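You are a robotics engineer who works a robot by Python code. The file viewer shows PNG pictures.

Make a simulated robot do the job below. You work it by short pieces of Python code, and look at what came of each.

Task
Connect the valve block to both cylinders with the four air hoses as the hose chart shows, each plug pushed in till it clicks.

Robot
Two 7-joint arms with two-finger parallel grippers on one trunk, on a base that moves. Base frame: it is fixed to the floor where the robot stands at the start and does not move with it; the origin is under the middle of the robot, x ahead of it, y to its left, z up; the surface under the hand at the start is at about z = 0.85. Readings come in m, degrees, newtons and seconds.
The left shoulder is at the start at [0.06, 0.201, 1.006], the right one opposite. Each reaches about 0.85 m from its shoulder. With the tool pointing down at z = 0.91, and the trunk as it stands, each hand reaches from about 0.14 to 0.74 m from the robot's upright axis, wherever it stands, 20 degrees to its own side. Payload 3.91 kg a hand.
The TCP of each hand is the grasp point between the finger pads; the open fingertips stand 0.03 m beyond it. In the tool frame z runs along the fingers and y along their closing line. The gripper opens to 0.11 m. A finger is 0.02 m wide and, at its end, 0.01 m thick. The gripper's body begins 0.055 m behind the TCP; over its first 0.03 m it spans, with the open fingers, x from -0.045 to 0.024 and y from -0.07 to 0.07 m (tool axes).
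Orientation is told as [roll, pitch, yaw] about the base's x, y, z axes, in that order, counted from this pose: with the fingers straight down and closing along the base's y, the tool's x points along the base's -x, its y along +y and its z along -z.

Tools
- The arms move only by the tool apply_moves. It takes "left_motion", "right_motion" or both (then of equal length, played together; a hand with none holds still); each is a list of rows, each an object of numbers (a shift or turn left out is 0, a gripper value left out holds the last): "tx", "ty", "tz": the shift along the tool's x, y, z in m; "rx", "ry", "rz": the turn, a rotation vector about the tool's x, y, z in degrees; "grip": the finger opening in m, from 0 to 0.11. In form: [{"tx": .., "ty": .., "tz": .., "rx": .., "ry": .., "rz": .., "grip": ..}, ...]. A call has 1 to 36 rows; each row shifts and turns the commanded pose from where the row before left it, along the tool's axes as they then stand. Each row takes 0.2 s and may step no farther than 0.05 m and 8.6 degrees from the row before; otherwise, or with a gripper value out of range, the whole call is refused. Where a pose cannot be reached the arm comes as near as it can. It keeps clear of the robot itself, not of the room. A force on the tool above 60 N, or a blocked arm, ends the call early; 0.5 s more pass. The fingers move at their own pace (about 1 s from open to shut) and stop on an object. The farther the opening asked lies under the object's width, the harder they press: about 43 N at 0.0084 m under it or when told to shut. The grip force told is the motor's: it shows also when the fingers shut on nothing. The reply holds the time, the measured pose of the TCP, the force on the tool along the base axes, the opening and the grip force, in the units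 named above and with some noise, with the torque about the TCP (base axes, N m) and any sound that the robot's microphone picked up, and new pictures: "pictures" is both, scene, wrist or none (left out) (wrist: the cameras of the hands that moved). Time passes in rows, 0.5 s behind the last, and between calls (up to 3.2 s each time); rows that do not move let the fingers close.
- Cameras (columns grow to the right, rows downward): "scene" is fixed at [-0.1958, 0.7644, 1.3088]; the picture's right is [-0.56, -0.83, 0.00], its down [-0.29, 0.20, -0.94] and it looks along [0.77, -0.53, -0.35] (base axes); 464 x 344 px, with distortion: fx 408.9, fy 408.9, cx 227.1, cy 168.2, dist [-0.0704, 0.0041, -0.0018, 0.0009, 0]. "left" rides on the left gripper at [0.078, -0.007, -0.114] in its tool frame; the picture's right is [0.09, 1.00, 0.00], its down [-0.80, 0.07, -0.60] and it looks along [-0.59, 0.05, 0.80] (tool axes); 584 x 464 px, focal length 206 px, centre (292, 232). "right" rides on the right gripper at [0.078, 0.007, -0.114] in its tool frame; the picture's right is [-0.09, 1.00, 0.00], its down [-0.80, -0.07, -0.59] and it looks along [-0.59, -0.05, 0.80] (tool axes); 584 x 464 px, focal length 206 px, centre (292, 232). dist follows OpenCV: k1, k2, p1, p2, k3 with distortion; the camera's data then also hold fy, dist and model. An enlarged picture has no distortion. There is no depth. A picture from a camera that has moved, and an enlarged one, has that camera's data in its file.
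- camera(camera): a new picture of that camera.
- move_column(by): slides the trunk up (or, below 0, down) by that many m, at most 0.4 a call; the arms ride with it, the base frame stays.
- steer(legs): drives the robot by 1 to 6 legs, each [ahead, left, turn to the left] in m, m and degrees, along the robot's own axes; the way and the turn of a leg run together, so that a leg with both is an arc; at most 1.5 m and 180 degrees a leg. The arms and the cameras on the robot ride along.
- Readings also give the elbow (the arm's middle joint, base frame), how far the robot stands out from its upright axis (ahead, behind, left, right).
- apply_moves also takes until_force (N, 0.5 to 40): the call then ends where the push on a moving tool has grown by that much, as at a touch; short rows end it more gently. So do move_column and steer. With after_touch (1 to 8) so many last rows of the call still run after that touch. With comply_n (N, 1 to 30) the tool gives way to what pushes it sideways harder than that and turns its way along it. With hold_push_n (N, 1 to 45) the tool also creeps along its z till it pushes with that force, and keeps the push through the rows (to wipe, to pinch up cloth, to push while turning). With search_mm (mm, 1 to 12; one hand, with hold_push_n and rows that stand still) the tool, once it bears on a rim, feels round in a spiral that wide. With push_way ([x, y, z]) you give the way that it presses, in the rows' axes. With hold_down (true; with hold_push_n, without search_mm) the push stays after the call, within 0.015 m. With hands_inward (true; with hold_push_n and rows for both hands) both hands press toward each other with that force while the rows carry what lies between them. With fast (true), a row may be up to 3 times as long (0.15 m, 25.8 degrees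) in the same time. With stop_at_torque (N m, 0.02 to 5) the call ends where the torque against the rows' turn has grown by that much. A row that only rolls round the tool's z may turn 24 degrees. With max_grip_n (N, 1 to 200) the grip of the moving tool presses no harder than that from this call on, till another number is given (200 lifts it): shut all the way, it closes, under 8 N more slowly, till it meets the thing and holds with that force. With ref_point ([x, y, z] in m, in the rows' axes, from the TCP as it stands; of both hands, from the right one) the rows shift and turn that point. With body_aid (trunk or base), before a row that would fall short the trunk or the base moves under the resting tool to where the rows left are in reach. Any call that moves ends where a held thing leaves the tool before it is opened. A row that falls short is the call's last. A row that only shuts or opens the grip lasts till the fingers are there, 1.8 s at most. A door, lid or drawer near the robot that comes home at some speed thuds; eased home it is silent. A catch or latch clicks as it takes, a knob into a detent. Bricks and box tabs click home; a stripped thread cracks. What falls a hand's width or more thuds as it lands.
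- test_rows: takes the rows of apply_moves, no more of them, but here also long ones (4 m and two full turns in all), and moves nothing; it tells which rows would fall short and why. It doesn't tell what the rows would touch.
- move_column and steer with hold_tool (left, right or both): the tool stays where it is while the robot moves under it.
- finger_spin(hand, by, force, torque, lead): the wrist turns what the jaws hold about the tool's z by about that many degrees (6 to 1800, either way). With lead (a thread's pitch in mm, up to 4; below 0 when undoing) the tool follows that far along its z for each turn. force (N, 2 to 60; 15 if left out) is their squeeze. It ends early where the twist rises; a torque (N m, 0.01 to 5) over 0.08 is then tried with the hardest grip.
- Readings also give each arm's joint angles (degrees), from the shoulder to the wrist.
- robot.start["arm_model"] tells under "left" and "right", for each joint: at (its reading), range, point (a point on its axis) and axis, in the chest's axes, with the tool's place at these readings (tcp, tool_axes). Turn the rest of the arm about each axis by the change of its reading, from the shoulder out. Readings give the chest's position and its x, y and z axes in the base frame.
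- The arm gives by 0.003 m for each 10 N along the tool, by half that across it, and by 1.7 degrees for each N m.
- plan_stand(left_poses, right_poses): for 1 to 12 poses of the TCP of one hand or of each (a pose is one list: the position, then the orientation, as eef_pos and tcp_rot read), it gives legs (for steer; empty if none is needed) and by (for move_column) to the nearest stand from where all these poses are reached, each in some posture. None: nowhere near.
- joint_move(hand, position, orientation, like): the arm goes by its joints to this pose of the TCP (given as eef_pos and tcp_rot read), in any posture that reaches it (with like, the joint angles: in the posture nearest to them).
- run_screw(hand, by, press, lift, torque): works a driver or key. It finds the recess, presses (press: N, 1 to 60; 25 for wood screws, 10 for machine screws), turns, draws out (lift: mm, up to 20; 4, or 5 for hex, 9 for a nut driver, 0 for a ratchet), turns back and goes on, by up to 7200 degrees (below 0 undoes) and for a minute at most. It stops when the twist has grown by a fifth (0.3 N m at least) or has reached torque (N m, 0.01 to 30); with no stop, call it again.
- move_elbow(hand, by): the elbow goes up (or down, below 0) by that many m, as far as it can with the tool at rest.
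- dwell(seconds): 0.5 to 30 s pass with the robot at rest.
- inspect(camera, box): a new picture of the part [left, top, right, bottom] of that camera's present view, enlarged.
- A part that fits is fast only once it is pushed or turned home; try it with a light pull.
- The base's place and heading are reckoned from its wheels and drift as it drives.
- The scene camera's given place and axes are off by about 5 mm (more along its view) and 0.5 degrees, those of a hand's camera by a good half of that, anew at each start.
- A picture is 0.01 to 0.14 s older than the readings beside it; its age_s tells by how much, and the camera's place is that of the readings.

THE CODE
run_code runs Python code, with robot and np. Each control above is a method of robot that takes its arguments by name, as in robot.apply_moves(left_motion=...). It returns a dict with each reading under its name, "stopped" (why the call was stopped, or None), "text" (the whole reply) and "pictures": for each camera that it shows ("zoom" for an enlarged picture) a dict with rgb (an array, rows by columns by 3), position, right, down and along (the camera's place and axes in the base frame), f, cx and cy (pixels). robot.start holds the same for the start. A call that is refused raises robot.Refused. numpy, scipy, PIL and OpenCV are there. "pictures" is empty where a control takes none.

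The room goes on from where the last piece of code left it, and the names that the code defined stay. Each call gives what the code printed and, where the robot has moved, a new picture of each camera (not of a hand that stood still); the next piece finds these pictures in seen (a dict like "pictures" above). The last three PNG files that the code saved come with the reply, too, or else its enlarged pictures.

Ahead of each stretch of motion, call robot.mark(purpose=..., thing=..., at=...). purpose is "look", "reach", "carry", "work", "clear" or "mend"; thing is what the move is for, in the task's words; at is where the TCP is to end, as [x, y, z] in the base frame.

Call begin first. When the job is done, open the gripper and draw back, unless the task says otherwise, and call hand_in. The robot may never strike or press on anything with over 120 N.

Request:
begin()

```text
The code runs in /workdir/runs/start0.
t: 0.0
left_eef_pos: [0.3481, 0.2786, 1.1501]
left_tcp_rot: [0.0, 0.1, 0.0]
left_wrist_force: [0.1, 0.5, 0.1]
left_moment: [0.0, 0.01, -0.02]
left_opening: 0.1098
left_grip_force: 0.0
left_joint angles: [-2.1, -3.5, 7.0, 90.2, -19.5, 96.1, 7.4]
left_elbow: [0.0402, 0.3193, 1.3209]
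right_eef_pos: [0.3756, -0.0306, 1.1537]
right_tcp_rot: [0.0, 0.0, -0.1]
right_wrist_force: [0.2, 0.4, -1.0]
right_moment: [0.0, -0.01, 0.03]
right_opening: 0.1098
right_grip_force: 0.0
right_joint angles: [92.0, -42.3, 96.0, 79.0, 22.2, 97.1, 7.8]
right_elbow: [0.0683, -0.0704, 1.3188]
trunk travel left (down, up): [-0.45, 0.14]
robot x, y, heading: [0.0014, -0.0012, -0.1]
stands out: [0.421, 0.287, 0.384, 0.287]
chest position: [0.0002, 0.0009, 1.0057]
chest axes: [[1.0, 0.0, -0.001], [0.0, 1.0, -0.0009], [0.001, 0.0009, 1.0]]
at 0 s; pictures: scene, right, left
```

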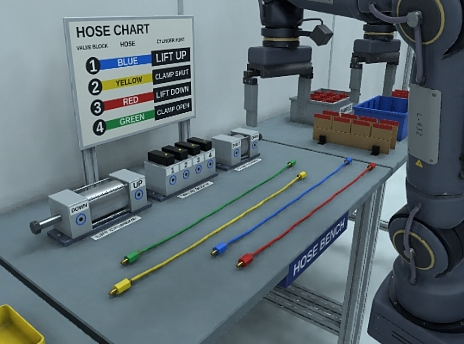

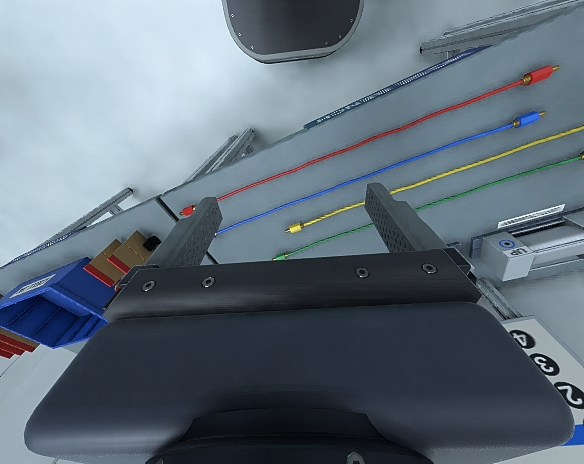

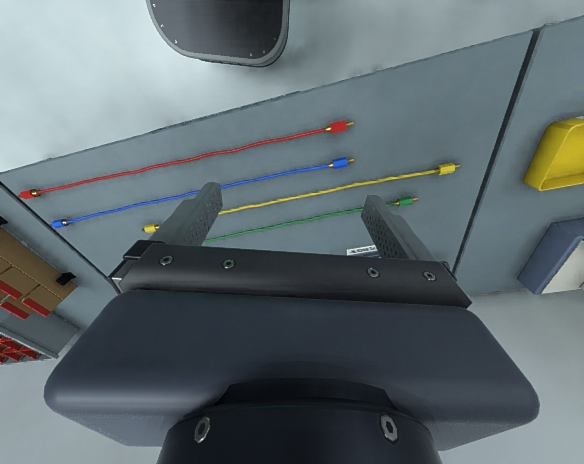

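```python
from PIL import Image
import cv2
print(robot.start.keys())
for k,v in robot.start['pictures'].items():
    print(k,{a:(b if a!='rgb' else b.shape) for a,b in v.items()})
print(robot.start['arm_model'])
def zoom(cam,box,name):
    r=robot.inspect(camera=cam,box=box)
    p=r['pictures']['zoom']
    Image.fromarray(p['rgb']).save(name)
    print({a:(b if a!='rgb' else b.shape) for a,b in p.items()})
    return p
z1=zoom('scene',[60,10,210,150],'z1.png')
z2=zoom('scene',[20,155,170,255],'z2.png')
z3=zoom('scene',[135,115,275,210],'z3.png')
```

```text
dict_keys(['stopped', 'text', 't', 'left_eef_pos', 'left_tcp_rot', 'left_wrist_force', 'left_moment', 'left_opening', 'left_grip_force', 'left_joint angles', 'left_elbow', 'right_eef_pos', 'right_tcp_rot', 'right_wrist_force', 'right_moment', 'right_opening', 'right_grip_force', 'right_joint angles', 'right_elbow', 'trunk travel left (down, up)', 'robot x, y, heading', 'stands out', 'chest position', 'chest axes', 'pictures', 'arm_model'])
scene {'position': array([-0.1958,  0.7644,  1.3088]), 'right': array([-0.5634, -0.8262,  0.    ]), 'down': array([-0.2899,  0.1977, -0.9364]), 'along': array([ 0.7736, -0.5276, -0.351 ]), 'f': 408.9, 'cx': 227.1, 'cy': 168.2, 'fy': 408.9, 'dist': array([-0.0704,  0.0041, -0.0018,  0.0009,  0.    ]), 'model': 'radial', 'age_s': 0.091, 'rgb': (344, 464, 3)}
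right {'position': array([ 0.2984, -0.024 ,  1.2664]), 'right': array([ 8.86e-02,  9.96e-01, -8.00e-04]), 'down': array([ 0.7999, -0.0706,  0.5959]), 'along': array([ 0.5935, -0.0534, -0.8031]), 'f': 206.4, 'cx': 292.0, 'cy': 232.0, 'age_s': 0.029, 'rgb': (464, 584, 3)}
left {'position': array([0.2703, 0.2714, 1.2659]), 'right': array([-8.760e-02,  9.961e-01, -6.000e-04]), 'down': array([0.8016, 0.0709, 0.5936]), 'along': array([ 0.5913,  0.0516, -0.8048]), 'f': 206.4, 'cx': 292.0, 'cy': 232.0, 'age_s': 0.045, 'rgb': (464, 584, 3)}
{'left': {'at': [-2.06, -3.51, 6.96, 90.22, -19.49, 96.15, 7.37], 'range': [[-129.0, 129.0], [-84.0, 118.0], [-147.0, 147.0], [2.0, 152.0], [-164.0, 164.0], [-115.0, 115.0], [-172.0, 172.0]], 'point': [[0.0591, 0.1455, -0.1508], [0.059, 0.2005, 0.0005], [0.0527, 0.2354, 0.0955], [0.038, 0.3166, 0.3172], [0.1364, 0.3039, 0.328], [0.3456, 0.2768, 0.3509], [0.3457, 0.2768, 0.2809]], 'axis': [[-0.001, 0.3421, 0.9397], [0.0362, 0.9391, -0.3418], [0.0621, -0.3435, -0.9371], [0.1568, 0.9306, -0.3307], [-0.9859, 0.1277, -0.1081], [0.1284, 0.9917, 0.0011], [-0.0011, -0.0009, 1.0]], 'slides': [False, False, False, False, False, False, False], 'tcp': [0.3458, 0.277, 0.1459], 'tool_axes': [[-1.0, 0.0001, -0.0011], [0.0001, 1.0, 0.0009], [0.0011, 0.0009, -1.0]]}, 'right': {'at': [92.02, -42.28, 96.03, 78.99, 22.23, 97.14, 7.83], 'range': [[-129.0, 129.0], [-84.0, 118.0], [-147.0, 147.0], [2.0, 152.0], [-164.0, 164.0], [-115.0, 115.0], [-172.0, 172.0]], 'point': [[0.0591, -0.147, -0.151], [0.059, -0.2023, 0.0001], [0.0613, -0.1641, 0.094], [0.0667, -0.0748, 0.3131], [0.1648, -0.0614, 0.3257], [0.3733, -0.0327, 0.3527], [0.3734, -0.0326, 0.2827]], 'axis': [[0.001, 0.3437, -0.9391], [0.9994, -0.0331, -0.0111], [0.0228, 0.3771, 0.9259], [-0.0786, 0.924, -0.3743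], [0.9827, 0.1351, 0.127], [-0.1363, 0.9907, 0.001], [0.0025, 0.0013, -1.0]], 'slides': [False, False, False, False, False, False, False], 'tcp': [0.3738, -0.0324, 0.1477], 'tool_axes': [[-1.0, -0.0001, -0.0025], [-0.0001, 1.0, 0.0013], [0.0025, 0.0013, -1.0]]}}
{'position': array([-0.1958,  0.7644,  1.3088]), 'right': array([-0.5634, -0.8262,  0.    ]), 'down': array([-0.2899,  0.1977, -0.9364]), 'along': array([ 0.7736, -0.5276, -0.351 ]), 'f': 992.7, 'cx': 460.3, 'cy': 392.0, 'age_s': 0.091, 'rgb': (348, 464, 3)}
{'position': array([-0.1958,  0.7644,  1.3088]), 'right': array([-0.5634, -0.8262,  0.    ]), 'down': array([-0.2899,  0.1977, -0.9364]), 'along': array([ 0.7736, -0.5276, -0.351 ]), 'f': 1223.9, 'cx': 635.1, 'cy': 60.4, 'age_s': 0.091, 'rgb': (348, 464, 3)}
{'position': array([-0.1958,  0.7644,  1.3088]), 'right': array([-0.5634, -0.8262,  0.    ]), 'down': array([-0.2899,  0.1977, -0.9364]), 'along': array([ 0.7736, -0.5276, -0.351 ]), 'f': 1349.6, 'cx': 305.5, 'cy': 192.6, 'age_s': 0.091, 'rgb': (348, 464, 3)}
at 0 s; pictures: z1.png, z2.png, z3.png
```

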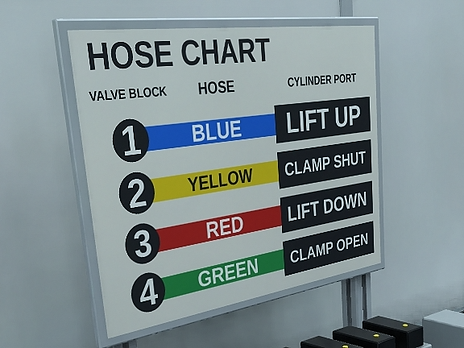

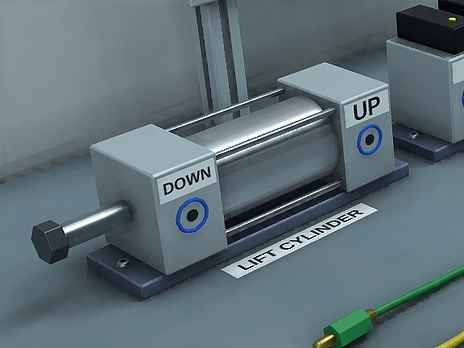

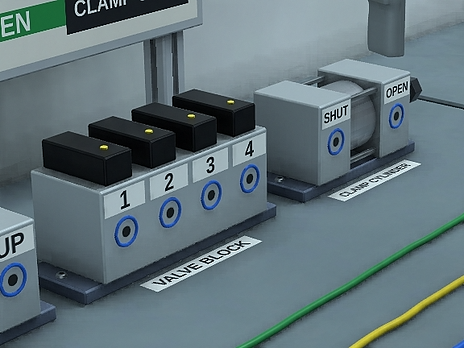

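```python
def zoom(cam,box,name=None):
    r=robot.inspect(camera=cam,box=box)
    p=r['pictures']['zoom']
    if name: Image.fromarray(p['rgb']).save(name)
    return p
zs1=zoom('scene',[100,235,180,305],'z1.png')
zs2=zoom('scene',[195,225,275,285],'z2.png')
zs3=zoom('scene',[280,140,385,200],'z3.png')
```

```text
at 0 s; pictures: z1.png, z2.png, z3.png
```

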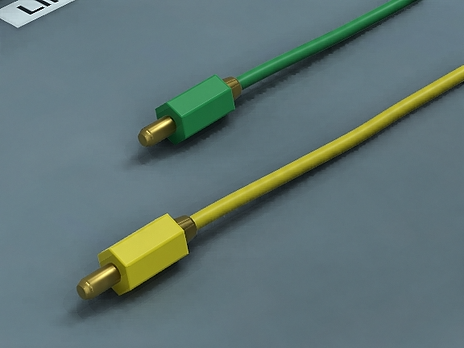

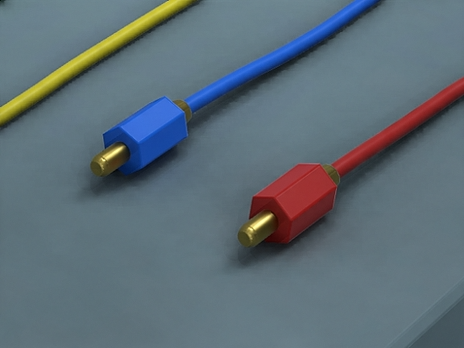

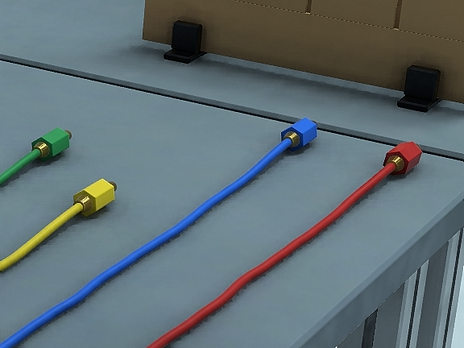

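```python
zl1=zoom('left',[315,105,475,225],'z1.png')
zl2=zoom('left',[5,160,165,260],'z2.png')
zr1=zoom('right',[470,50,584,170],'z3.png')
```

```text
at 0 s; pictures: z1.png, z2.png, z3.png
```

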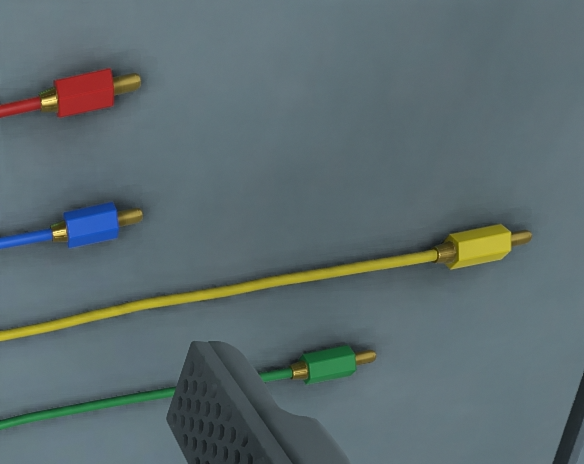

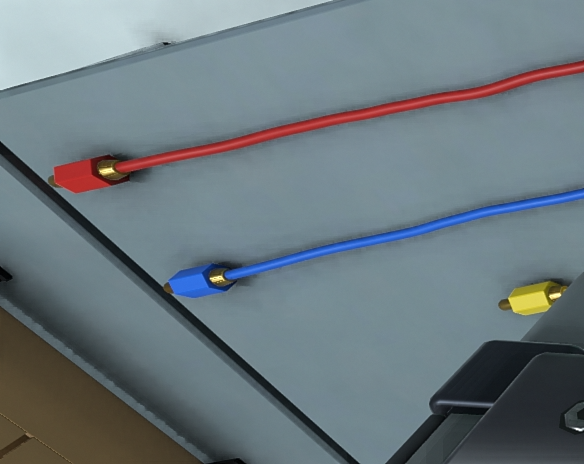

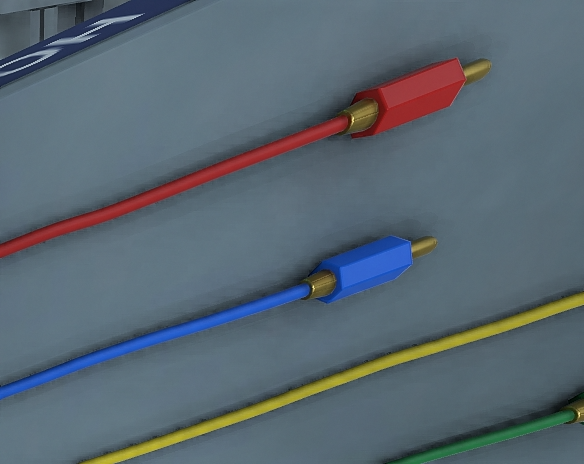

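```python
zr2=zoom('right',[170,185,310,285],'z1.png')
zr3=zoom('right',[464,195,584,305],'z2.png')
zs4=zoom('scene',[150,145,220,195],'z3.png')
```

```text
at 0 s; pictures: z1.png, z2.png, z3.png
```

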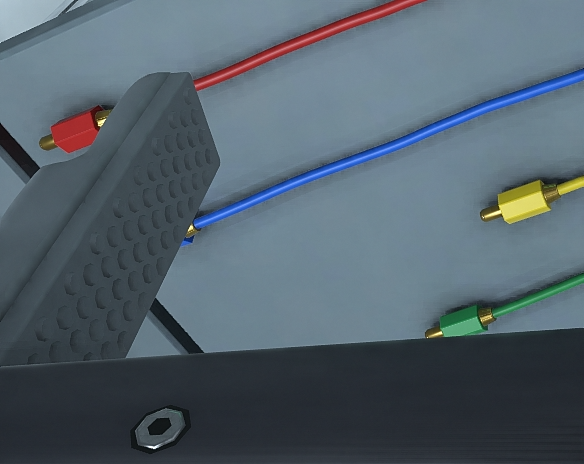

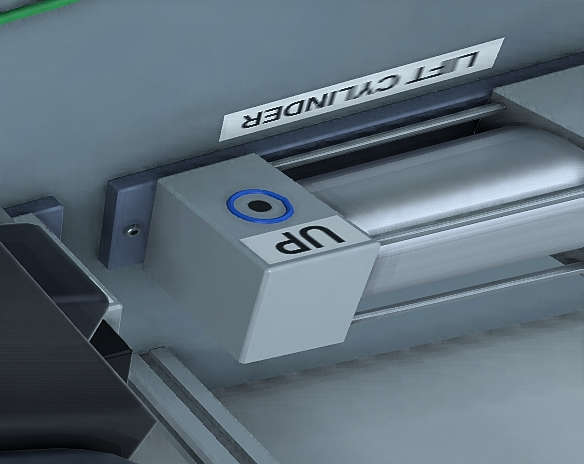

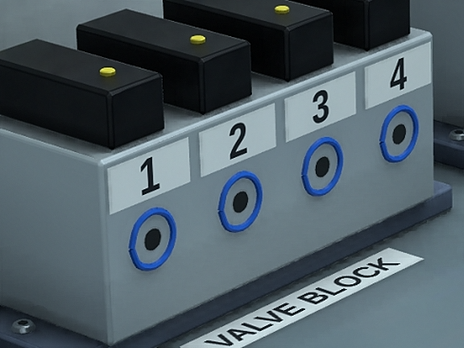

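```python
np.set_printoptions(precision=4,suppress=True,linewidth=150)
def ray(p,u,v):
    if 'dist' in p and p['dist'] is not None and np.any(p['dist']):
        K=np.array([[p['f'],0,p['cx']],[0,p['fy'],p['cy']],[0,0,1]])
        x,y=cv2.undistortPoints(np.array([[[u,v]]],float),K,np.array(p['dist']))[0,0]
    else:
        x,y=(u-p['cx'])/p['f'],(v-p['cy'])/p['f']
    d=p['right']*x+p['down']*y+p['along']
    return np.array(p['position']),d/np.linalg.norm(d)
def tri(obs):
    A=np.zeros((3,3));b=np.zeros(3);rs=[ray(*o) for o in obs]
    for o,d in rs:
        M=np.eye(3)-np.outer(d,d);A+=M;b+=M@o
    X=np.linalg.solve(A,b)
    return X,np.array([np.linalg.norm(np.cross(X-o,d)) for o,d in rs])
def onz(p,u,v,z):
    o,d=ray(p,u,v);return o+d*(z-o[2])/d[2]
def proj(p,X):
    d=np.array(X)-p['position'];x,y,z=d@p['right'],d@p['down'],d@p['along']
    return np.array([p['cx']+p['f']*x/z,p['cy']+p['f']*y/z])
pts={
'redL_tip':[(zs2,245,238),(zl1,142,81),(zr1,491,66)],
'redL_back':[(zs2,334,173),(zl1,42,103),(zr1,346,122)],
'blueL_tip':[(zs2,97,168),(zl1,143,214),(zr1,436,242)],
'blueL_back':[(zs2,187,107),(zl1,52,235),(zr1,309,290)],
'yelL_tip':[(zs1,85,291),(zl1,532,236)],
'yelL_back':[(zs1,192,223),(zl1,437,255)],
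'grnL_tip':[(zs1,145,138),(zl1,376,355)],
'grnL_back':[(zs1,237,85),(zl1,292,373)],
'redR_back':[(zs3,392,166),(zl2,118,168)],
'redR_tip':[(zl2,49,181),(zr2,40,145)],
'blueR_back':[(zs3,288,142),(zl2,227,275),(zr2,196,225)],
'yelR_back':[(zs3,80,207),(zr2,558,190)],
'yelR_tip':[(zl2,500,305),(zr2,481,216),(zs3,114,186)],
'grnR_back':[(zs3,38,153),(zr2,494,312)],
'grnR_tip':[(zs3,70,134),(zr2,426,335)],
'UP':[(z2,370,140),(zr3,260,206)],
}
for k,o in pts.items():
    print(k,*tri(o))
```

```text
redL_tip [0.3227 0.3827 0.8693] [0.0053 0.0012 0.0043]
redL_back [0.3362 0.3366 0.8699] [0.0051 0.0015 0.0045]
blueL_tip [0.3842 0.4003 0.8688] [0.0058 0.0019 0.0042]
blueL_back [0.3986 0.3542 0.8702] [0.0052 0.0016 0.0041]
yelL_tip [0.3773 0.6095 0.8706] [0.0029 0.0029]
yelL_back [0.3918 0.5645 0.8712] [0.0033 0.0033]
grnL_tip [0.4526 0.5591 0.8712] [0.0038 0.0038]
grnL_back [0.4683 0.5146 0.8711] [0.0036 0.0036]
redR_back [ 0.4961 -0.218   0.8873] [0.0016 0.0016]
redR_tip [ 0.5269 -0.3072  0.8561] [0.0002 0.0002]
blueR_back [ 0.5819 -0.2247  0.8718] [0.0083 0.0048 0.006 ]
yelR_back [ 0.5807 -0.0182  0.8697] [0.0066 0.0066]
yelR_tip [ 0.5927 -0.0621  0.869 ] [0.0044 0.0056 0.0084]
grnR_back [ 0.6708 -0.0634  0.8699] [0.0071 0.0071]
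grnR_tip [ 0.6862 -0.1088  0.8707] [0.0071 0.0071]
UP [0.6457 0.4397 0.908 ] [0.0052 0.0052]
at 0 s; pictures: none, as the robot has not moved
```

```python
S0=robot.start['pictures']
approx={'DOWN':(81,220),'UP':(139,195),'1':(172,180),'2':(186,174.5),'3':(198,169),'4':(210,164),'SHUT':(236,153),'OPEN':(255,145)}
from scipy import ndimage as ndi
def ring_center(p,near=None):
    im=p['rgb'].astype(float)
    m=(im[...,2]-im[...,0]>60)&(im[...,2]>110)
    lab,n=ndi.label(m)
    out=[]
    for i in range(1,n+1):
        mm=lab==i
        if mm.sum()<60: continue
        f=ndi.binary_fill_holes(mm)
        if f.sum()<1.3*mm.sum(): continue
        cy,cx=ndi.center_of_mass(f)
        inner=f&~mm
        g=im.mean(2);th=0.5*(np.median(g[inner])+g[inner].min())
        dk=inner&(g<th)
        l2,n2=ndi.label(dk)
        j=1+np.argmax(ndi.sum(dk,l2,range(1,n2+1)))
        hy,hx=ndi.center_of_mass(l2==j)
        out.append((cx,cy,hx,hy,f.sum(),(l2==j).sum()))
    if near is not None and out:
        out.sort(key=lambda o:np.hypot(o[0]-near[0],o[1]-near[1]))
    return out
ZP={}
tiles=[]
for k,(u,v) in approx.items():
    p=zoom('scene',[u-38,v-29,u+38,v+29])
    o=ring_center(p,(232,174))[0]
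    ZP[k]=(p,o);print(k,np.round(o,1),p['f'])
    tiles.append(p['rgb'][74:274,132:332])
Image.fromarray(np.vstack([np.hstack(tiles[:4]),np.hstack(tiles[4:])])).save('z1.png')
print(ring_center(zr3))
for k,(p,o) in ZP.items():
    X=onz(p,o[2],o[3],0.912);print(k,X, X[0]*.951+X[1]*.309, -X[0]*.309+X[1]*.951)
```

```text
DOWN [ 234.   166.2  233.8  167.8 3341.   406. ] 2390.8
UP [ 232.2  168.3  231.9  169.7 2365.   285. ] 2429.6
1 [ 238.7  171.3  238.2  172.6 1883.   226. ] 2440.4
2 [ 234.   170.4  233.4  171.9 1704.   205. ] 2444.1
3 [ 236.   171.7  235.2  173.  1538.   183. ] 2447.7
4 [ 233.6  171.9  232.8  173.2 1406.   162. ] 2451.3
SHUT [ 234.1  170.9  233.4  171.9 1121.   128. ] 2451.3
OPEN [229.7 172.3 229.  173.6 960.  108. ] 2451.3
[(np.float64(260.67964404894326), np.float64(206.29199110122357), np.float64(259.20388349514565), np.float64(205.66990291262135), np.int64(1798), np.int64(206))]
DOWN [0.5994 0.5922 0.912 ] 0.7530307095414127 0.3780003159068611
UP [0.6501 0.4409 0.912 ] 0.7544482456264117 0.2184266862583074
1 [0.6865 0.3315 0.912 ] 0.7552708351780721 0.10316326677225468
2 [0.7025 0.2838 0.912 ] 0.755792218735712 0.05284401679987388
3 [0.7186 0.2362 0.912 ] 0.7563429552249887 0.002616822266823582
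4 [0.7347 0.1882 0.912 ] 0.7568808501255609 -0.04800547556660423
SHUT [0.7751 0.0681 0.912 ] 0.7581803407148733 -0.17474280175633494
OPEN [ 0.8069 -0.0279  0.912 ] 0.7587952171919286 -0.2758415772661771
at 0 s; pictures: z1.png
```

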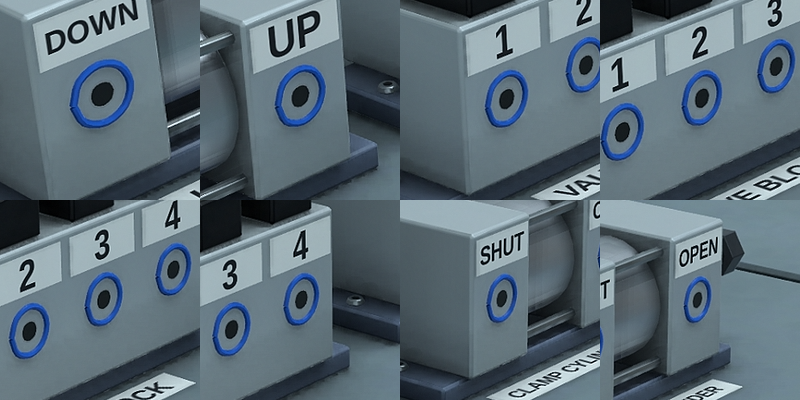

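```python
za=zoom('scene',[230,170,464,344],'z1.png')
zb=zoom('right',[80,0,584,260],'z2.png')
zc=zoom('scene',[220,20,420,170],'z3.png')
```

```text
at 0 s; pictures: z1.png, z2.png, z3.png
```

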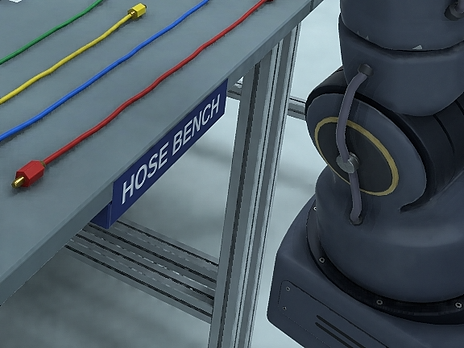

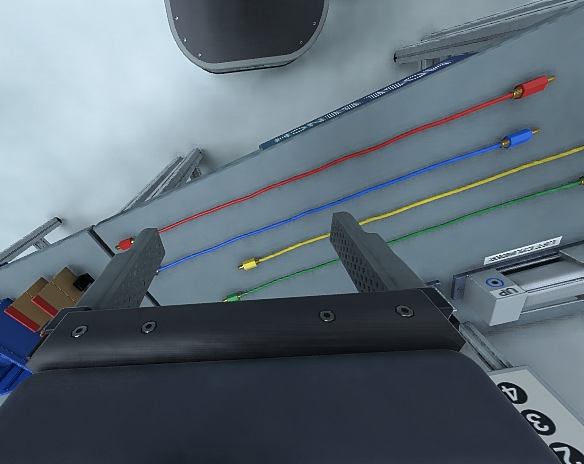

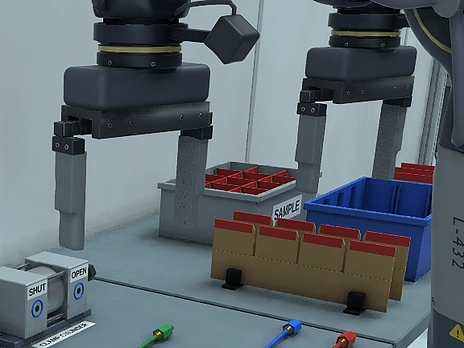

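```python
def sheet(ps,name,ncol=2,crop=None):
    ims=[p['rgb'] if isinstance(p,dict) else p for p in ps]
    h=max(i.shape[0] for i in ims);w=max(i.shape[1] for i in ims)
    nr=-(-len(ims)//ncol)
    S=np.zeros((nr*h,ncol*w,3),np.uint8)
    for k,i in enumerate(ims):
        S[(k//ncol)*h:(k//ncol)*h+i.shape[0],(k%ncol)*w:(k%ncol)*w+i.shape[1]]=i
    Image.fromarray(S).save(name)
def zoomat(cam,X,half=None,base=None,name=None):
    p=(base or seen_now)[cam]
    u,v=proj(p,X)
    H,W=p['rgb'].shape[:2]
    hw=half or W/12.; hh=hw*H/W
    u=min(max(u,hw),W-hw);v=min(max(v,hh),H-hh)
    return zoom(cam,[float(u-hw),float(v-hh),float(u+hw),float(v+hh)],name)
seen_now=S0
a=zoomat('left',[0.39,0.377,0.87],30,name='z1.png')
b=zoomat('left',[0.455,0.54,0.87],30,name='z2.png')
c=zoomat('right',[0.59,-0.04,0.87],30,name='z3.png')
for p in (a,b,c): print(p['f'],p['cx'],p['cy'])
```

```text
2007.7 -190.5 900.8
2007.7 -851.9 540.8
2007.7 250.2 239.3
at 0 s; pictures: z1.png, z2.png, z3.png
```

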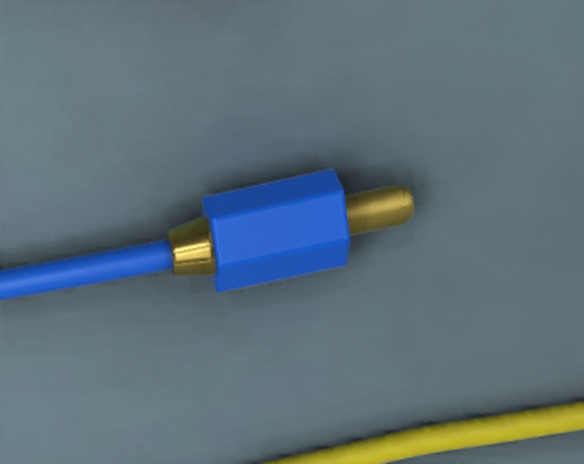

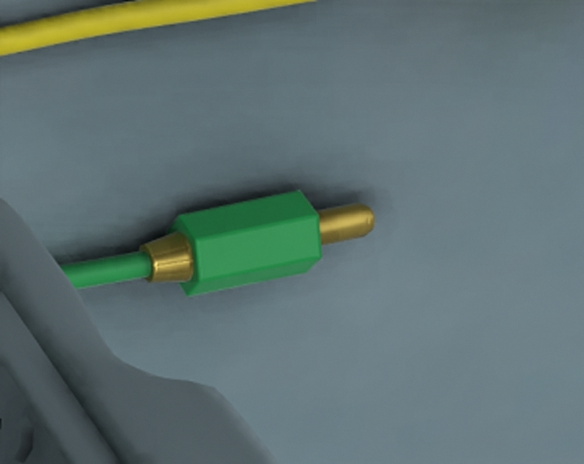

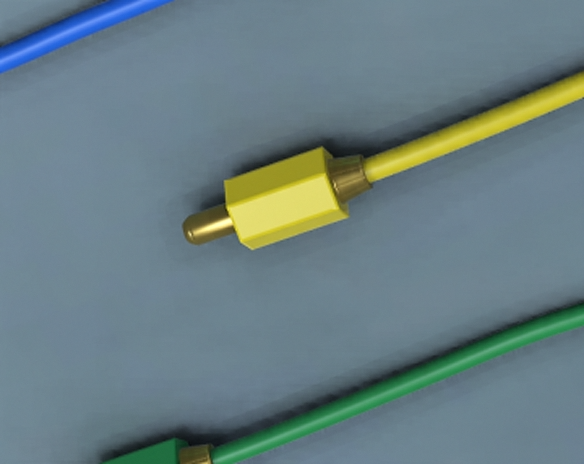

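```python
from scipy.optimize import least_squares
from scipy.spatial.transform import Rotation as Rot
def camname(p):
    pos=np.array(p['position'])
    return min(S0,key=lambda k:np.linalg.norm(S0[k]['position']-pos))
def corr(p,c):
    q=dict(p);R=Rot.from_rotvec(c[3:]).as_matrix()
    q['position']=np.array(p['position'])+c[:3]
    for k in('right','down','along'):q[k]=R@p[k]
    return q
obs={k:list(v) for k,v in pts.items() if k not in('UP',)}
obs['redR_tip']=[(zr2,40,145)]
obs['blueL_tip'][1]=(a,413,201);obs['blueL_back'][1]=(a,171,253)
obs['grnL_tip'][1]=(b,374,217);obs['grnL_back'][1]=(b,146,263)
obs['yelR_tip']=[(zl2,502,305),(c,187,231)];obs['yelR_back'][1]=(c,368,170)
obs['grnR_tip']=[(zr2,427,335)]
names=list(obs)
pn=list(ZP)
def unpack(x):
    C={k:x[6*i:6*i+6] for i,k in enumerate(['scene','left','right'])}
    zp,zq,th,n0=x[18:22]
    T=x[22:30];P=x[30:].reshape(-1,2)
    return C,zp,zq,th,n0,T,P
def res(x):
    C,zp,zq,th,n0,T,P=unpack(x);r=[]
    nv=np.array([np.cos(th),np.sin(th),0]);tv=np.array([-np.sin(th),np.cos(th),0])
    def add(p,u,v,X,s):
        q=corr(p,C[camname(p)]);o,d=ray(q,u,v);r.extend(np.cross(X-o,d)/s)
    for k,xy in zip(names,P):
        for o in obs[k]: add(*o,np.r_[xy,zp],0.0007)
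    for k,t in zip(pn,T):
        p,o=ZP[k];X=nv*n0+tv*t+[0,0,zq];add(p,o[2],o[3],X,0.0003)
        if k=='UP':add(zr3,259.2,205.7,X,0.0004)
    for k,s in(('scene',1),('left',.6),('right',.6)):
        r.extend(C[k][:3]/(0.004*s));r.extend(C[k][3:]/np.radians(0.4*s))
    return np.array(r)
x0=np.r_[np.zeros(18),0.868,0.91,np.radians(18),0.755,[.378,.218,.103,.053,.003,-.048,-.175,-.276],np.array([onz(*obs[k][-1],0.868)[:2] for k in names]).ravel()]
sol=least_squares(res,x0);C0,zp,zq,th0,n0,T,P=unpack(sol.x)
cov=np.linalg.inv(sol.jac.T@sol.jac);sd=np.sqrt(np.diag(cov))
print(sol.cost,C0,zp,zq,np.degrees(th0),n0,T,sd[18:22])
nv=np.array([np.cos(th0),np.sin(th0),0]);tv=np.array([-np.sin(th0),np.cos(th0),0])
PL0={}
for k,xy in zip(names,P):
    X=np.r_[xy,zp];PL0[k]=X;print(k,X,round(X@nv,4),round(X@tv,4))
sc=corr(S0['scene'],C0['scene']);lc=corr(S0['left'],C0['left']);rc=corr(S0['right'],C0['right'])
zt=zp-0.009
for nm,X in (('edge',onz(lc,300,90,zt)),('edge2',onz(lc,100,145,zt)),('edge3',onz(sc,300,253,zt)),('wall',onz(sc,10,211,zt))):print(nm,X@nv,X@tv)
for uv in((408,170),(410,110),(390,225)):
    o,d=ray(sc,*uv);s=-(o[:2]@d[:2])/(d[:2]@d[:2]);X=o+s*d;print('trunk',X,np.hypot(*X[:2]))
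X,e=tri([(sc,93,66),(rc,592,395)]);
X,e=tri([(sc,100,127),(rc,521,339)]);print('chart',X,e,X@nv,X@tv)
X,e=tri([(sc,97,107),(rc,541,361)]);print('chart',X,e,X@nv,X@tv)
```

```text
6.096225755344637 {'scene': array([-0.0003,  0.001 , -0.0016, -0.0004,  0.0075, -0.006 ]), 'left': array([-0.0006, -0.0013,  0.0013, -0.0027, -0.0012,  0.0014]), 'right': array([ 0.0007,  0.0009, -0.0008,  0.    , -0.0023,  0.0004])} 0.8659638243881733 0.9050070279266245 17.980209002061436 0.7467654627959985 [ 0.3763  0.2174  0.1025  0.0526  0.0027 -0.0475 -0.1731 -0.2736] [0.0028 0.0029 0.0034 0.0034]
redL_tip [0.3217 0.3818 0.866 ] 0.4239 0.2638
redL_back [0.3353 0.3354 0.866 ] 0.4224 0.2156
blueL_tip [0.3834 0.399  0.866 ] 0.4878 0.2612
blueL_back [0.3978 0.353  0.866 ] 0.4874 0.2129
yelL_tip [0.3757 0.6083 0.866 ] 0.5452 0.4626
yelL_back [0.3905 0.5632 0.866 ] 0.5453 0.4152
grnL_tip [0.4515 0.5575 0.866 ] 0.6016 0.3909
grnL_back [0.4672 0.5123 0.866 ] 0.6025 0.343
redR_back [ 0.5106 -0.2535  0.866 ] 0.4074 -0.3987
redR_tip [ 0.5232 -0.2992  0.866 ] 0.4052 -0.4461
blueR_back [ 0.5838 -0.2315  0.866 ] 0.4838 -0.4004
yelR_back [ 0.5775 -0.0193  0.866 ] 0.5433 -0.1966
yelR_tip [ 0.5922 -0.0644  0.866 ] 0.5434 -0.2441
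grnR_back [ 0.6676 -0.0653  0.866 ] 0.6148 -0.2682
grnR_tip [ 0.6836 -0.1102  0.866 ] 0.6162 -0.3159
edge 0.3560726672988543 0.18200642264938846
edge2 0.3558593851012067 -0.20363986841787882
edge3 0.3584836186077685 0.13968313557493048
wall 1.0041090570307702 0.41314680492298184
trunk [0.1806 0.1027 1.0429] 0.2077281914088195
trunk [0.1901 0.1124 1.1535] 0.22080545390259013
trunk [0.1912 0.1136 0.928 ] 0.22243546257339647
chart [0.8232 0.4576 1.0324] [0.0002 0.0002] 0.924219601134759 0.18114278942388445
chart [0.8238 0.4591 1.0815] [0.0031 0.0031] 0.9252828078277319 0.1824321655801644
at 0 s; pictures: none, as the robot has not moved
```

```python
def test_stand(nb,tb):
    L=[[n-nb,t-tb,z,0,0,y] for n,t,z,y in [(.545,.433,.888,90),(.602,.361,.888,90),(.488,.231,.888,90),(.423,.234,.888,90),(.735,-.0475,.93,0),(.735,.0526,.93,0),(.735,.217,.93,0),(.735,.376,.93,0),(.72,-.0475,1.02,0)]]
    R=[[n-nb,t-tb,z,0,0,y] for n,t,z,y in [(.615,-.286,.888,-90),(.543,-.214,.888,-90),(.484,-.418,.888,-90),(.406,-.416,.888,-90),(.735,-.2736,.93,0),(.735,-.173,.93,0),(.735,.1025,.93,0),(.735,.003,.93,0),(.72,.1025,1.02,0)]]
    r=robot.plan_stand(left_poses=L,right_poses=R)
    print(nb,tb,r['text'])
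for nb,tb in((0.15,0.02),(0.13,0.02),(0.11,0.02),(0.09,0.02),(0.17,0.02)):test_stand(nb,tb)
zoom('scene',[350,200,464,344],'z1.png');
```

```text
0.15 0.02 legs: [[0.3, 0.0, 0.0], [0.0, 0.0, -30.0]]
by: -0.1
0.13 0.02 legs: [[0.075, 0.0, 0.0], [0.0, 0.0, 15.0]]
by: 0.1
0.11 0.02 legs: [[0.075, -0.075, 0.0]]
by: 0.1
0.09 0.02 legs: [[0.075, 0.0, 0.0]]
by: 0.1
0.17 0.02 legs: None
by: None
at 0 s; pictures: scene, z1.png
```

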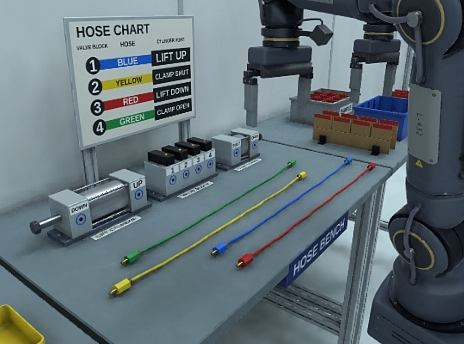

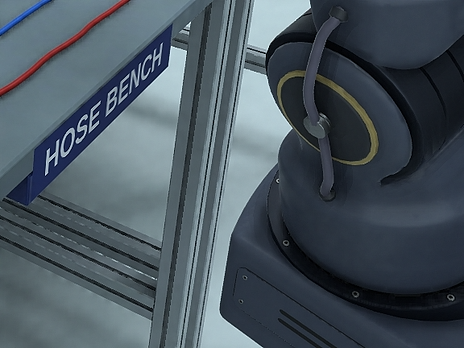

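```python
AM=robot.start['arm_model']
def fk(h,q,full=False):
    m=AM[h];R=np.eye(3);p=np.zeros(3);pp=[]
    for i in range(7):
        a=np.array(m['axis'][i]);a=a/np.linalg.norm(a);c=np.array(m['point'][i])
        pp.append(R@c+p)
        Ri=Rot.from_rotvec(a*np.radians(q[i]-m['at'][i])).as_matrix()
        p=p+R@(c-Ri@c);R=R@Ri
    X=R@np.array(m['tcp'])+p;A=R@np.array(m['tool_axes']).T
    return (X,A,pp) if full else (X,A)
R0=np.diag([-1.,1,-1])
def rpy2R(r): return Rot.from_euler('xyz',r,degrees=True).as_matrix()@R0
def R2rpy(R): return Rot.from_matrix(R@R0).as_euler('xyz',degrees=True)
def ik(h,X,R,q0,w=1e-4):
    rg=np.array(AM[h]['range'],float)
    def f(q):
        x,A=fk(h,q);return np.r_[x-X,0.2*Rot.from_matrix(A@R.T).as_rotvec(),w*np.radians(q-q0)]
    s=least_squares(f,np.clip(q0,rg[:,0]+1.1,rg[:,1]-1.1),bounds=(rg[:,0]+1,rg[:,1]-1),x_scale=30,max_nfev=60)
    return s.x,np.linalg.norm(s.fun[:6])
LP=[(.545,.433,.888,90),(.602,.361,.888,90),(.488,.231,.888,90),(.423,.234,.888,90),(.735,-.0475,.93,0),(.735,.0526,.93,0),(.735,.217,.93,0),(.735,.376,.93,0)]
RP=[(.615,-.286,.888,-90),(.543,-.214,.888,-90),(.484,-.418,.888,-90),(.406,-.416,.888,-90),(.735,-.2736,.93,0),(.735,-.173,.93,0),(.735,.1025,.93,0),(.735,.003,.93,0)]
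nb,tb=0.15,0.02
for h,PP in(('left',LP),('right',RP)):
    for n,t,z,y in PP:
        r=robot.plan_stand(**{h+'_poses':[[n-nb,t-tb,z,0,0,y]]})
        q,e=ik(h,np.array([n-nb,t-tb,z-1.0057]),rpy2R([0,0,y]),np.array(AM[h]['at']),1e-3)
        print(h,n,t,r['text'].replace('\n',' '),np.round(q),round(e,4))
```

```text
left 0.545 0.433 legs: [] by: 0.0 [ 11.  20. -20. 103. -14.  49.  69.] 0.0
left 0.602 0.361 legs: [] by: 0.0 [  0.  27. -19.  98. -14.  51.  81.] 0.0
left 0.488 0.231 legs: [] by: 0.0 [-15.  15. -12. 127. -25.  43. 112.] 0.0
left 0.423 0.234 legs: [] by: 0.0 [ -6.   5.  -1. 139. -30.  42. 118.] 0.0
left 0.735 -0.0475 legs: [[0.075, -0.075, 0.0]] by: 0.0 [-28.  67.   5.  43. -22.  81.  35.] 0.0
left 0.735 0.0526 legs: [[0.075, 0.0, 0.0]] by: 0.0 [-19.  56.   5.  59. -23.  75.  30.] 0.0
left 0.735 0.217 legs: [[0.075, 0.0, 0.0]] by: 0.0 [ -3.  45.   4.  67. -24.  71.  14.] 0.0
left 0.735 0.376 legs: [[0.075, 0.0, 0.0]] by: 0.0 [ 13.  43.   3.  60. -23.  74.  -4.] 0.0
right 0.615 -0.286 legs: [] by: 0.0 [128. -62.  90. 108.  51.  57.  39.] 0.0489
right 0.543 -0.214 legs: [] by: 0.0 [123. -63.  90. 116.  52.  62.  39.] 0.0
right 0.484 -0.418 legs: [] by: 0.0 [ 76.  17.  49. 110. -39.  54.  82.] 0.0
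right 0.406 -0.416 legs: [] by: 0.0 [102.   5.  60. 122. -28.  45.  66.] 0.0
right 0.735 -0.2736 legs: [[0.075, 0.0, 0.0]] by: 0.0 [128. -66.  90.  93.  50.  58. -39.] 0.0934
right 0.735 -0.173 legs: [[0.075, 0.0, 0.0]] by: 0.0 [128. -73.  90.  84.  56.  71. -31.] 0.0516
right 0.735 0.1025 legs: [[0.075, 0.075, 0.0]] by: 0.0 [128. -83. 102.  45.  57.  88.   9.] 0.0081
right 0.735 0.003 legs: [[0.075, 0.0, 0.0]] by: 0.0 [128. -83.  91.  60.  64.  88.  -9.] 0.0079
at 0 s; pictures: scene
```

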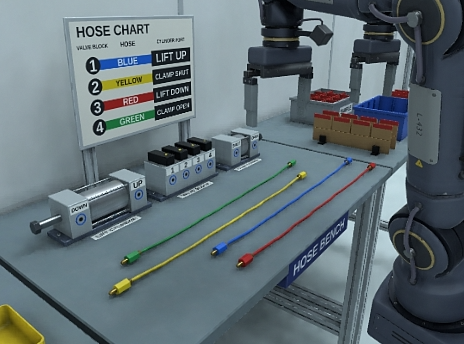

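```python
last=robot.start
def pose(h,r=None):
    r=r or last
    return np.array(r[h+'_eef_pos']),rpy2R(r[h+'_tcp_rot'])
def row(X0,Ra,X1,Rb,grip=None):
    t=Ra.T@(X1-X0);w=np.degrees(Rot.from_matrix(Ra.T@Rb).as_rotvec())
    d=dict(zip(('tx','ty','tz','rx','ry','rz'),map(float,np.r_[t,w])))
    if grip is not None:d['grip']=float(grip)
    return d
def longrows(h,seq):
    X,R=pose(h);out=[]
    for X1,rp in seq:
        X1=np.array(X1,float);R1=rpy2R(rp);out.append(row(X,R,X1,R1));X,R=X1,R1
    return out
for h,PP in(('left',LP),('right',RP)):
    for g,i in zip((1,0,2,3) if h=='left' else (0,1,2,3),(4,5,6,7)):
        seq=[([PP[j][0]-nb,PP[j][1]-tb,PP[j][2]],[0,0,PP[j][3]]) for j in(g,i)]
        r=robot.test_rows(**{h+'_motion':longrows(h,seq)});print(h,g,i,r['text'])
```

```text
left 1 4 every row is in reach
left 0 5 every row is in reach
left 2 6 every row is in reach
left 3 7 every row is in reach
right 0 4 right hand would fall short: row 1, 2 (row 1: joint 1 at its end (1 is at the shoulder); short by 0.067 m and 15.0 degrees; another posture of the arm reaches the last pose; with body_aid the robot looks for a place from which the rows are in reach)
right 1 5 right hand would fall short: row 2 (row 2: joint 1 at its end (1 is at the shoulder); short by 0.104 m and 46.0 degrees; another posture of the arm reaches the last pose; with body_aid the robot looks for a place from which the rows are in reach)
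right 2 6 right hand would fall short: row 1, 2 (row 1: joint 1 at its end (1 is at the shoulder); short by 0.092 m and 17.0 degrees; another posture of the arm reaches the last pose; with body_aid the robot looks for a place from which the rows are in reach)
right 3 7 every row is in reach
at 0 s; pictures: scene
```

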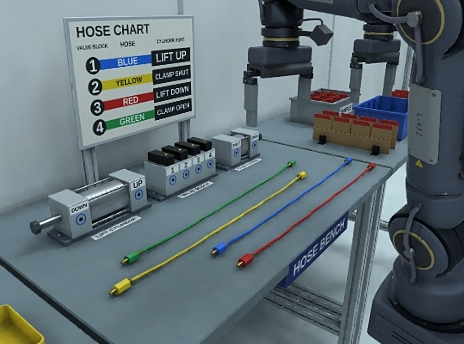

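```python
tgt=nb*nv+tb*tv
robot.mark(purpose='reach',thing='green hose',at=[float(v) for v in tgt+nv*0.348+tv*0.279+[0,0,1.15]])
h2=th0/2
al=Rot.from_euler('z',-h2).apply(tgt)/(np.sin(h2)/h2)
last=robot.steer(legs=[[float(al[0]),float(al[1]),float(np.degrees(th0))]])
print(tgt,al);print(last['text'])
```

```text
[0.1365 0.0653 0.    ] [0.1456 0.0434 0.    ]
t: 1.9
left_eef_pos: [0.3822, 0.4407, 1.1497]
left_tcp_rot: [0.0, 0.2, 18.2]
left_wrist_force: [-0.5, 0.2, 0.2]
left_moment: [0.02, -0.02, 0.04]
left_opening: 0.1098
left_grip_force: 0.1
left_joint angles: [-2.0, -3.5, 6.9, 90.2, -19.4, 96.2, 7.3]
left_elbow: [0.0775, 0.3804, 1.3238]
right_eef_pos: [0.505, 0.1562, 1.1524]
right_tcp_rot: [-0.1, 0.1, 18.2]
right_wrist_force: [0.1, 0.9, 0.3]
right_moment: [0.03, -0.02, 0.01]
right_opening: 0.1098
right_grip_force: 0.0
right_joint angles: [92.1, -42.3, 96.1, 78.9, 22.2, 97.3, 7.8]
right_elbow: [0.2238, 0.0181, 1.3175]
trunk travel left (down, up): [-0.45, 0.14]
robot x, y, heading: [0.1376, 0.0653, 18.1]
stands out: [0.421, 0.287, 0.384, 0.287]
chest position: [0.1389, 0.0671, 1.0059]
chest axes: [[0.9495, 0.3138, -0.0009], [-0.3138, 0.9495, -0.0009], [0.0006, 0.0011, 1.0]]
at 2 s; pictures: scene, right, left
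```

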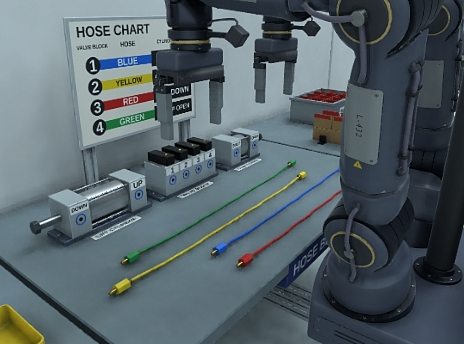

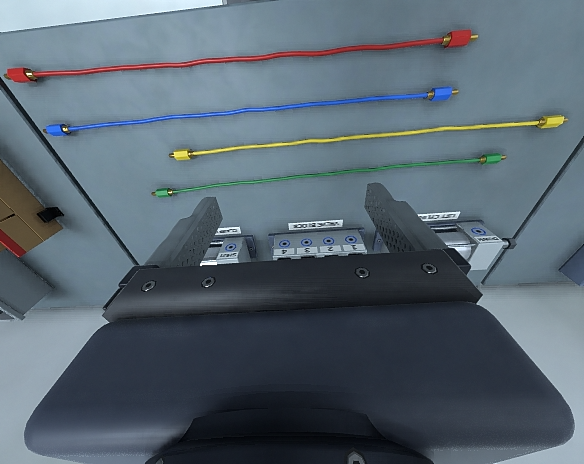

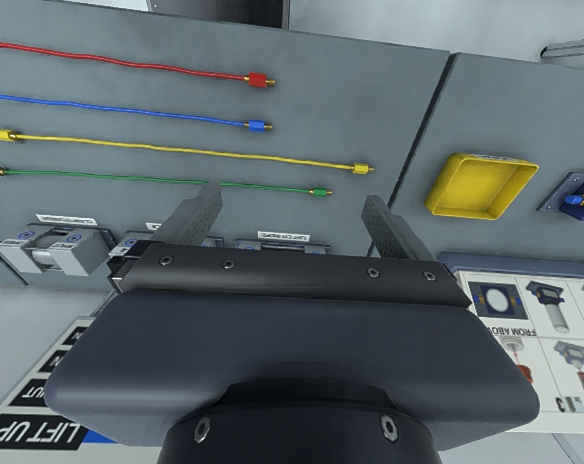

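```python
for i in range(3):
    r=robot.camera(camera='right');p=r['pictures']['right'];print(r.keys(),p['position'],p['along'])
print(r['text'])
seen_now=dict(seen)
PORT0={k:nv*n0+tv*t+[0,0,zq] for k,t in zip(pn,T)}
plugs=['grnL','grnR','yelL','yelR','blueL','blueR','redL','redR']
def pc0(k):
    bk=PL0[k+'_back'];d=tv if k[-1]=='L' else -tv
    return bk+d*0.021
Z1={}
for k in plugs:
    Z1['right',k]=zoomat('right',pc0(k),36)
sheet([Z1['right',k]['rgb'][82:382,92:492] if 0 else cv2.resize(Z1['right',k]['rgb'],None,fx=.6,fy=.6,interpolation=cv2.INTER_AREA) for k in plugs],'z1.png',4)
pv=zoomat('right',(PORT0['2']+PORT0['3'])/2,55,name='z2.png')
```

```text
dict_keys(['stopped', 'text', 'taken', 'pictures']) [0.4297 0.137  1.2658] [ 0.578   0.1362 -0.8046]
dict_keys(['stopped', 'text', 'taken', 'pictures']) [0.4297 0.137  1.2658] [ 0.578   0.1362 -0.8046]
dict_keys(['stopped', 'text', 'taken', 'pictures']) [0.4297 0.137  1.2658] [ 0.578   0.1362 -0.8046]
taken
at 2 s; pictures: z1.png, z2.png
```

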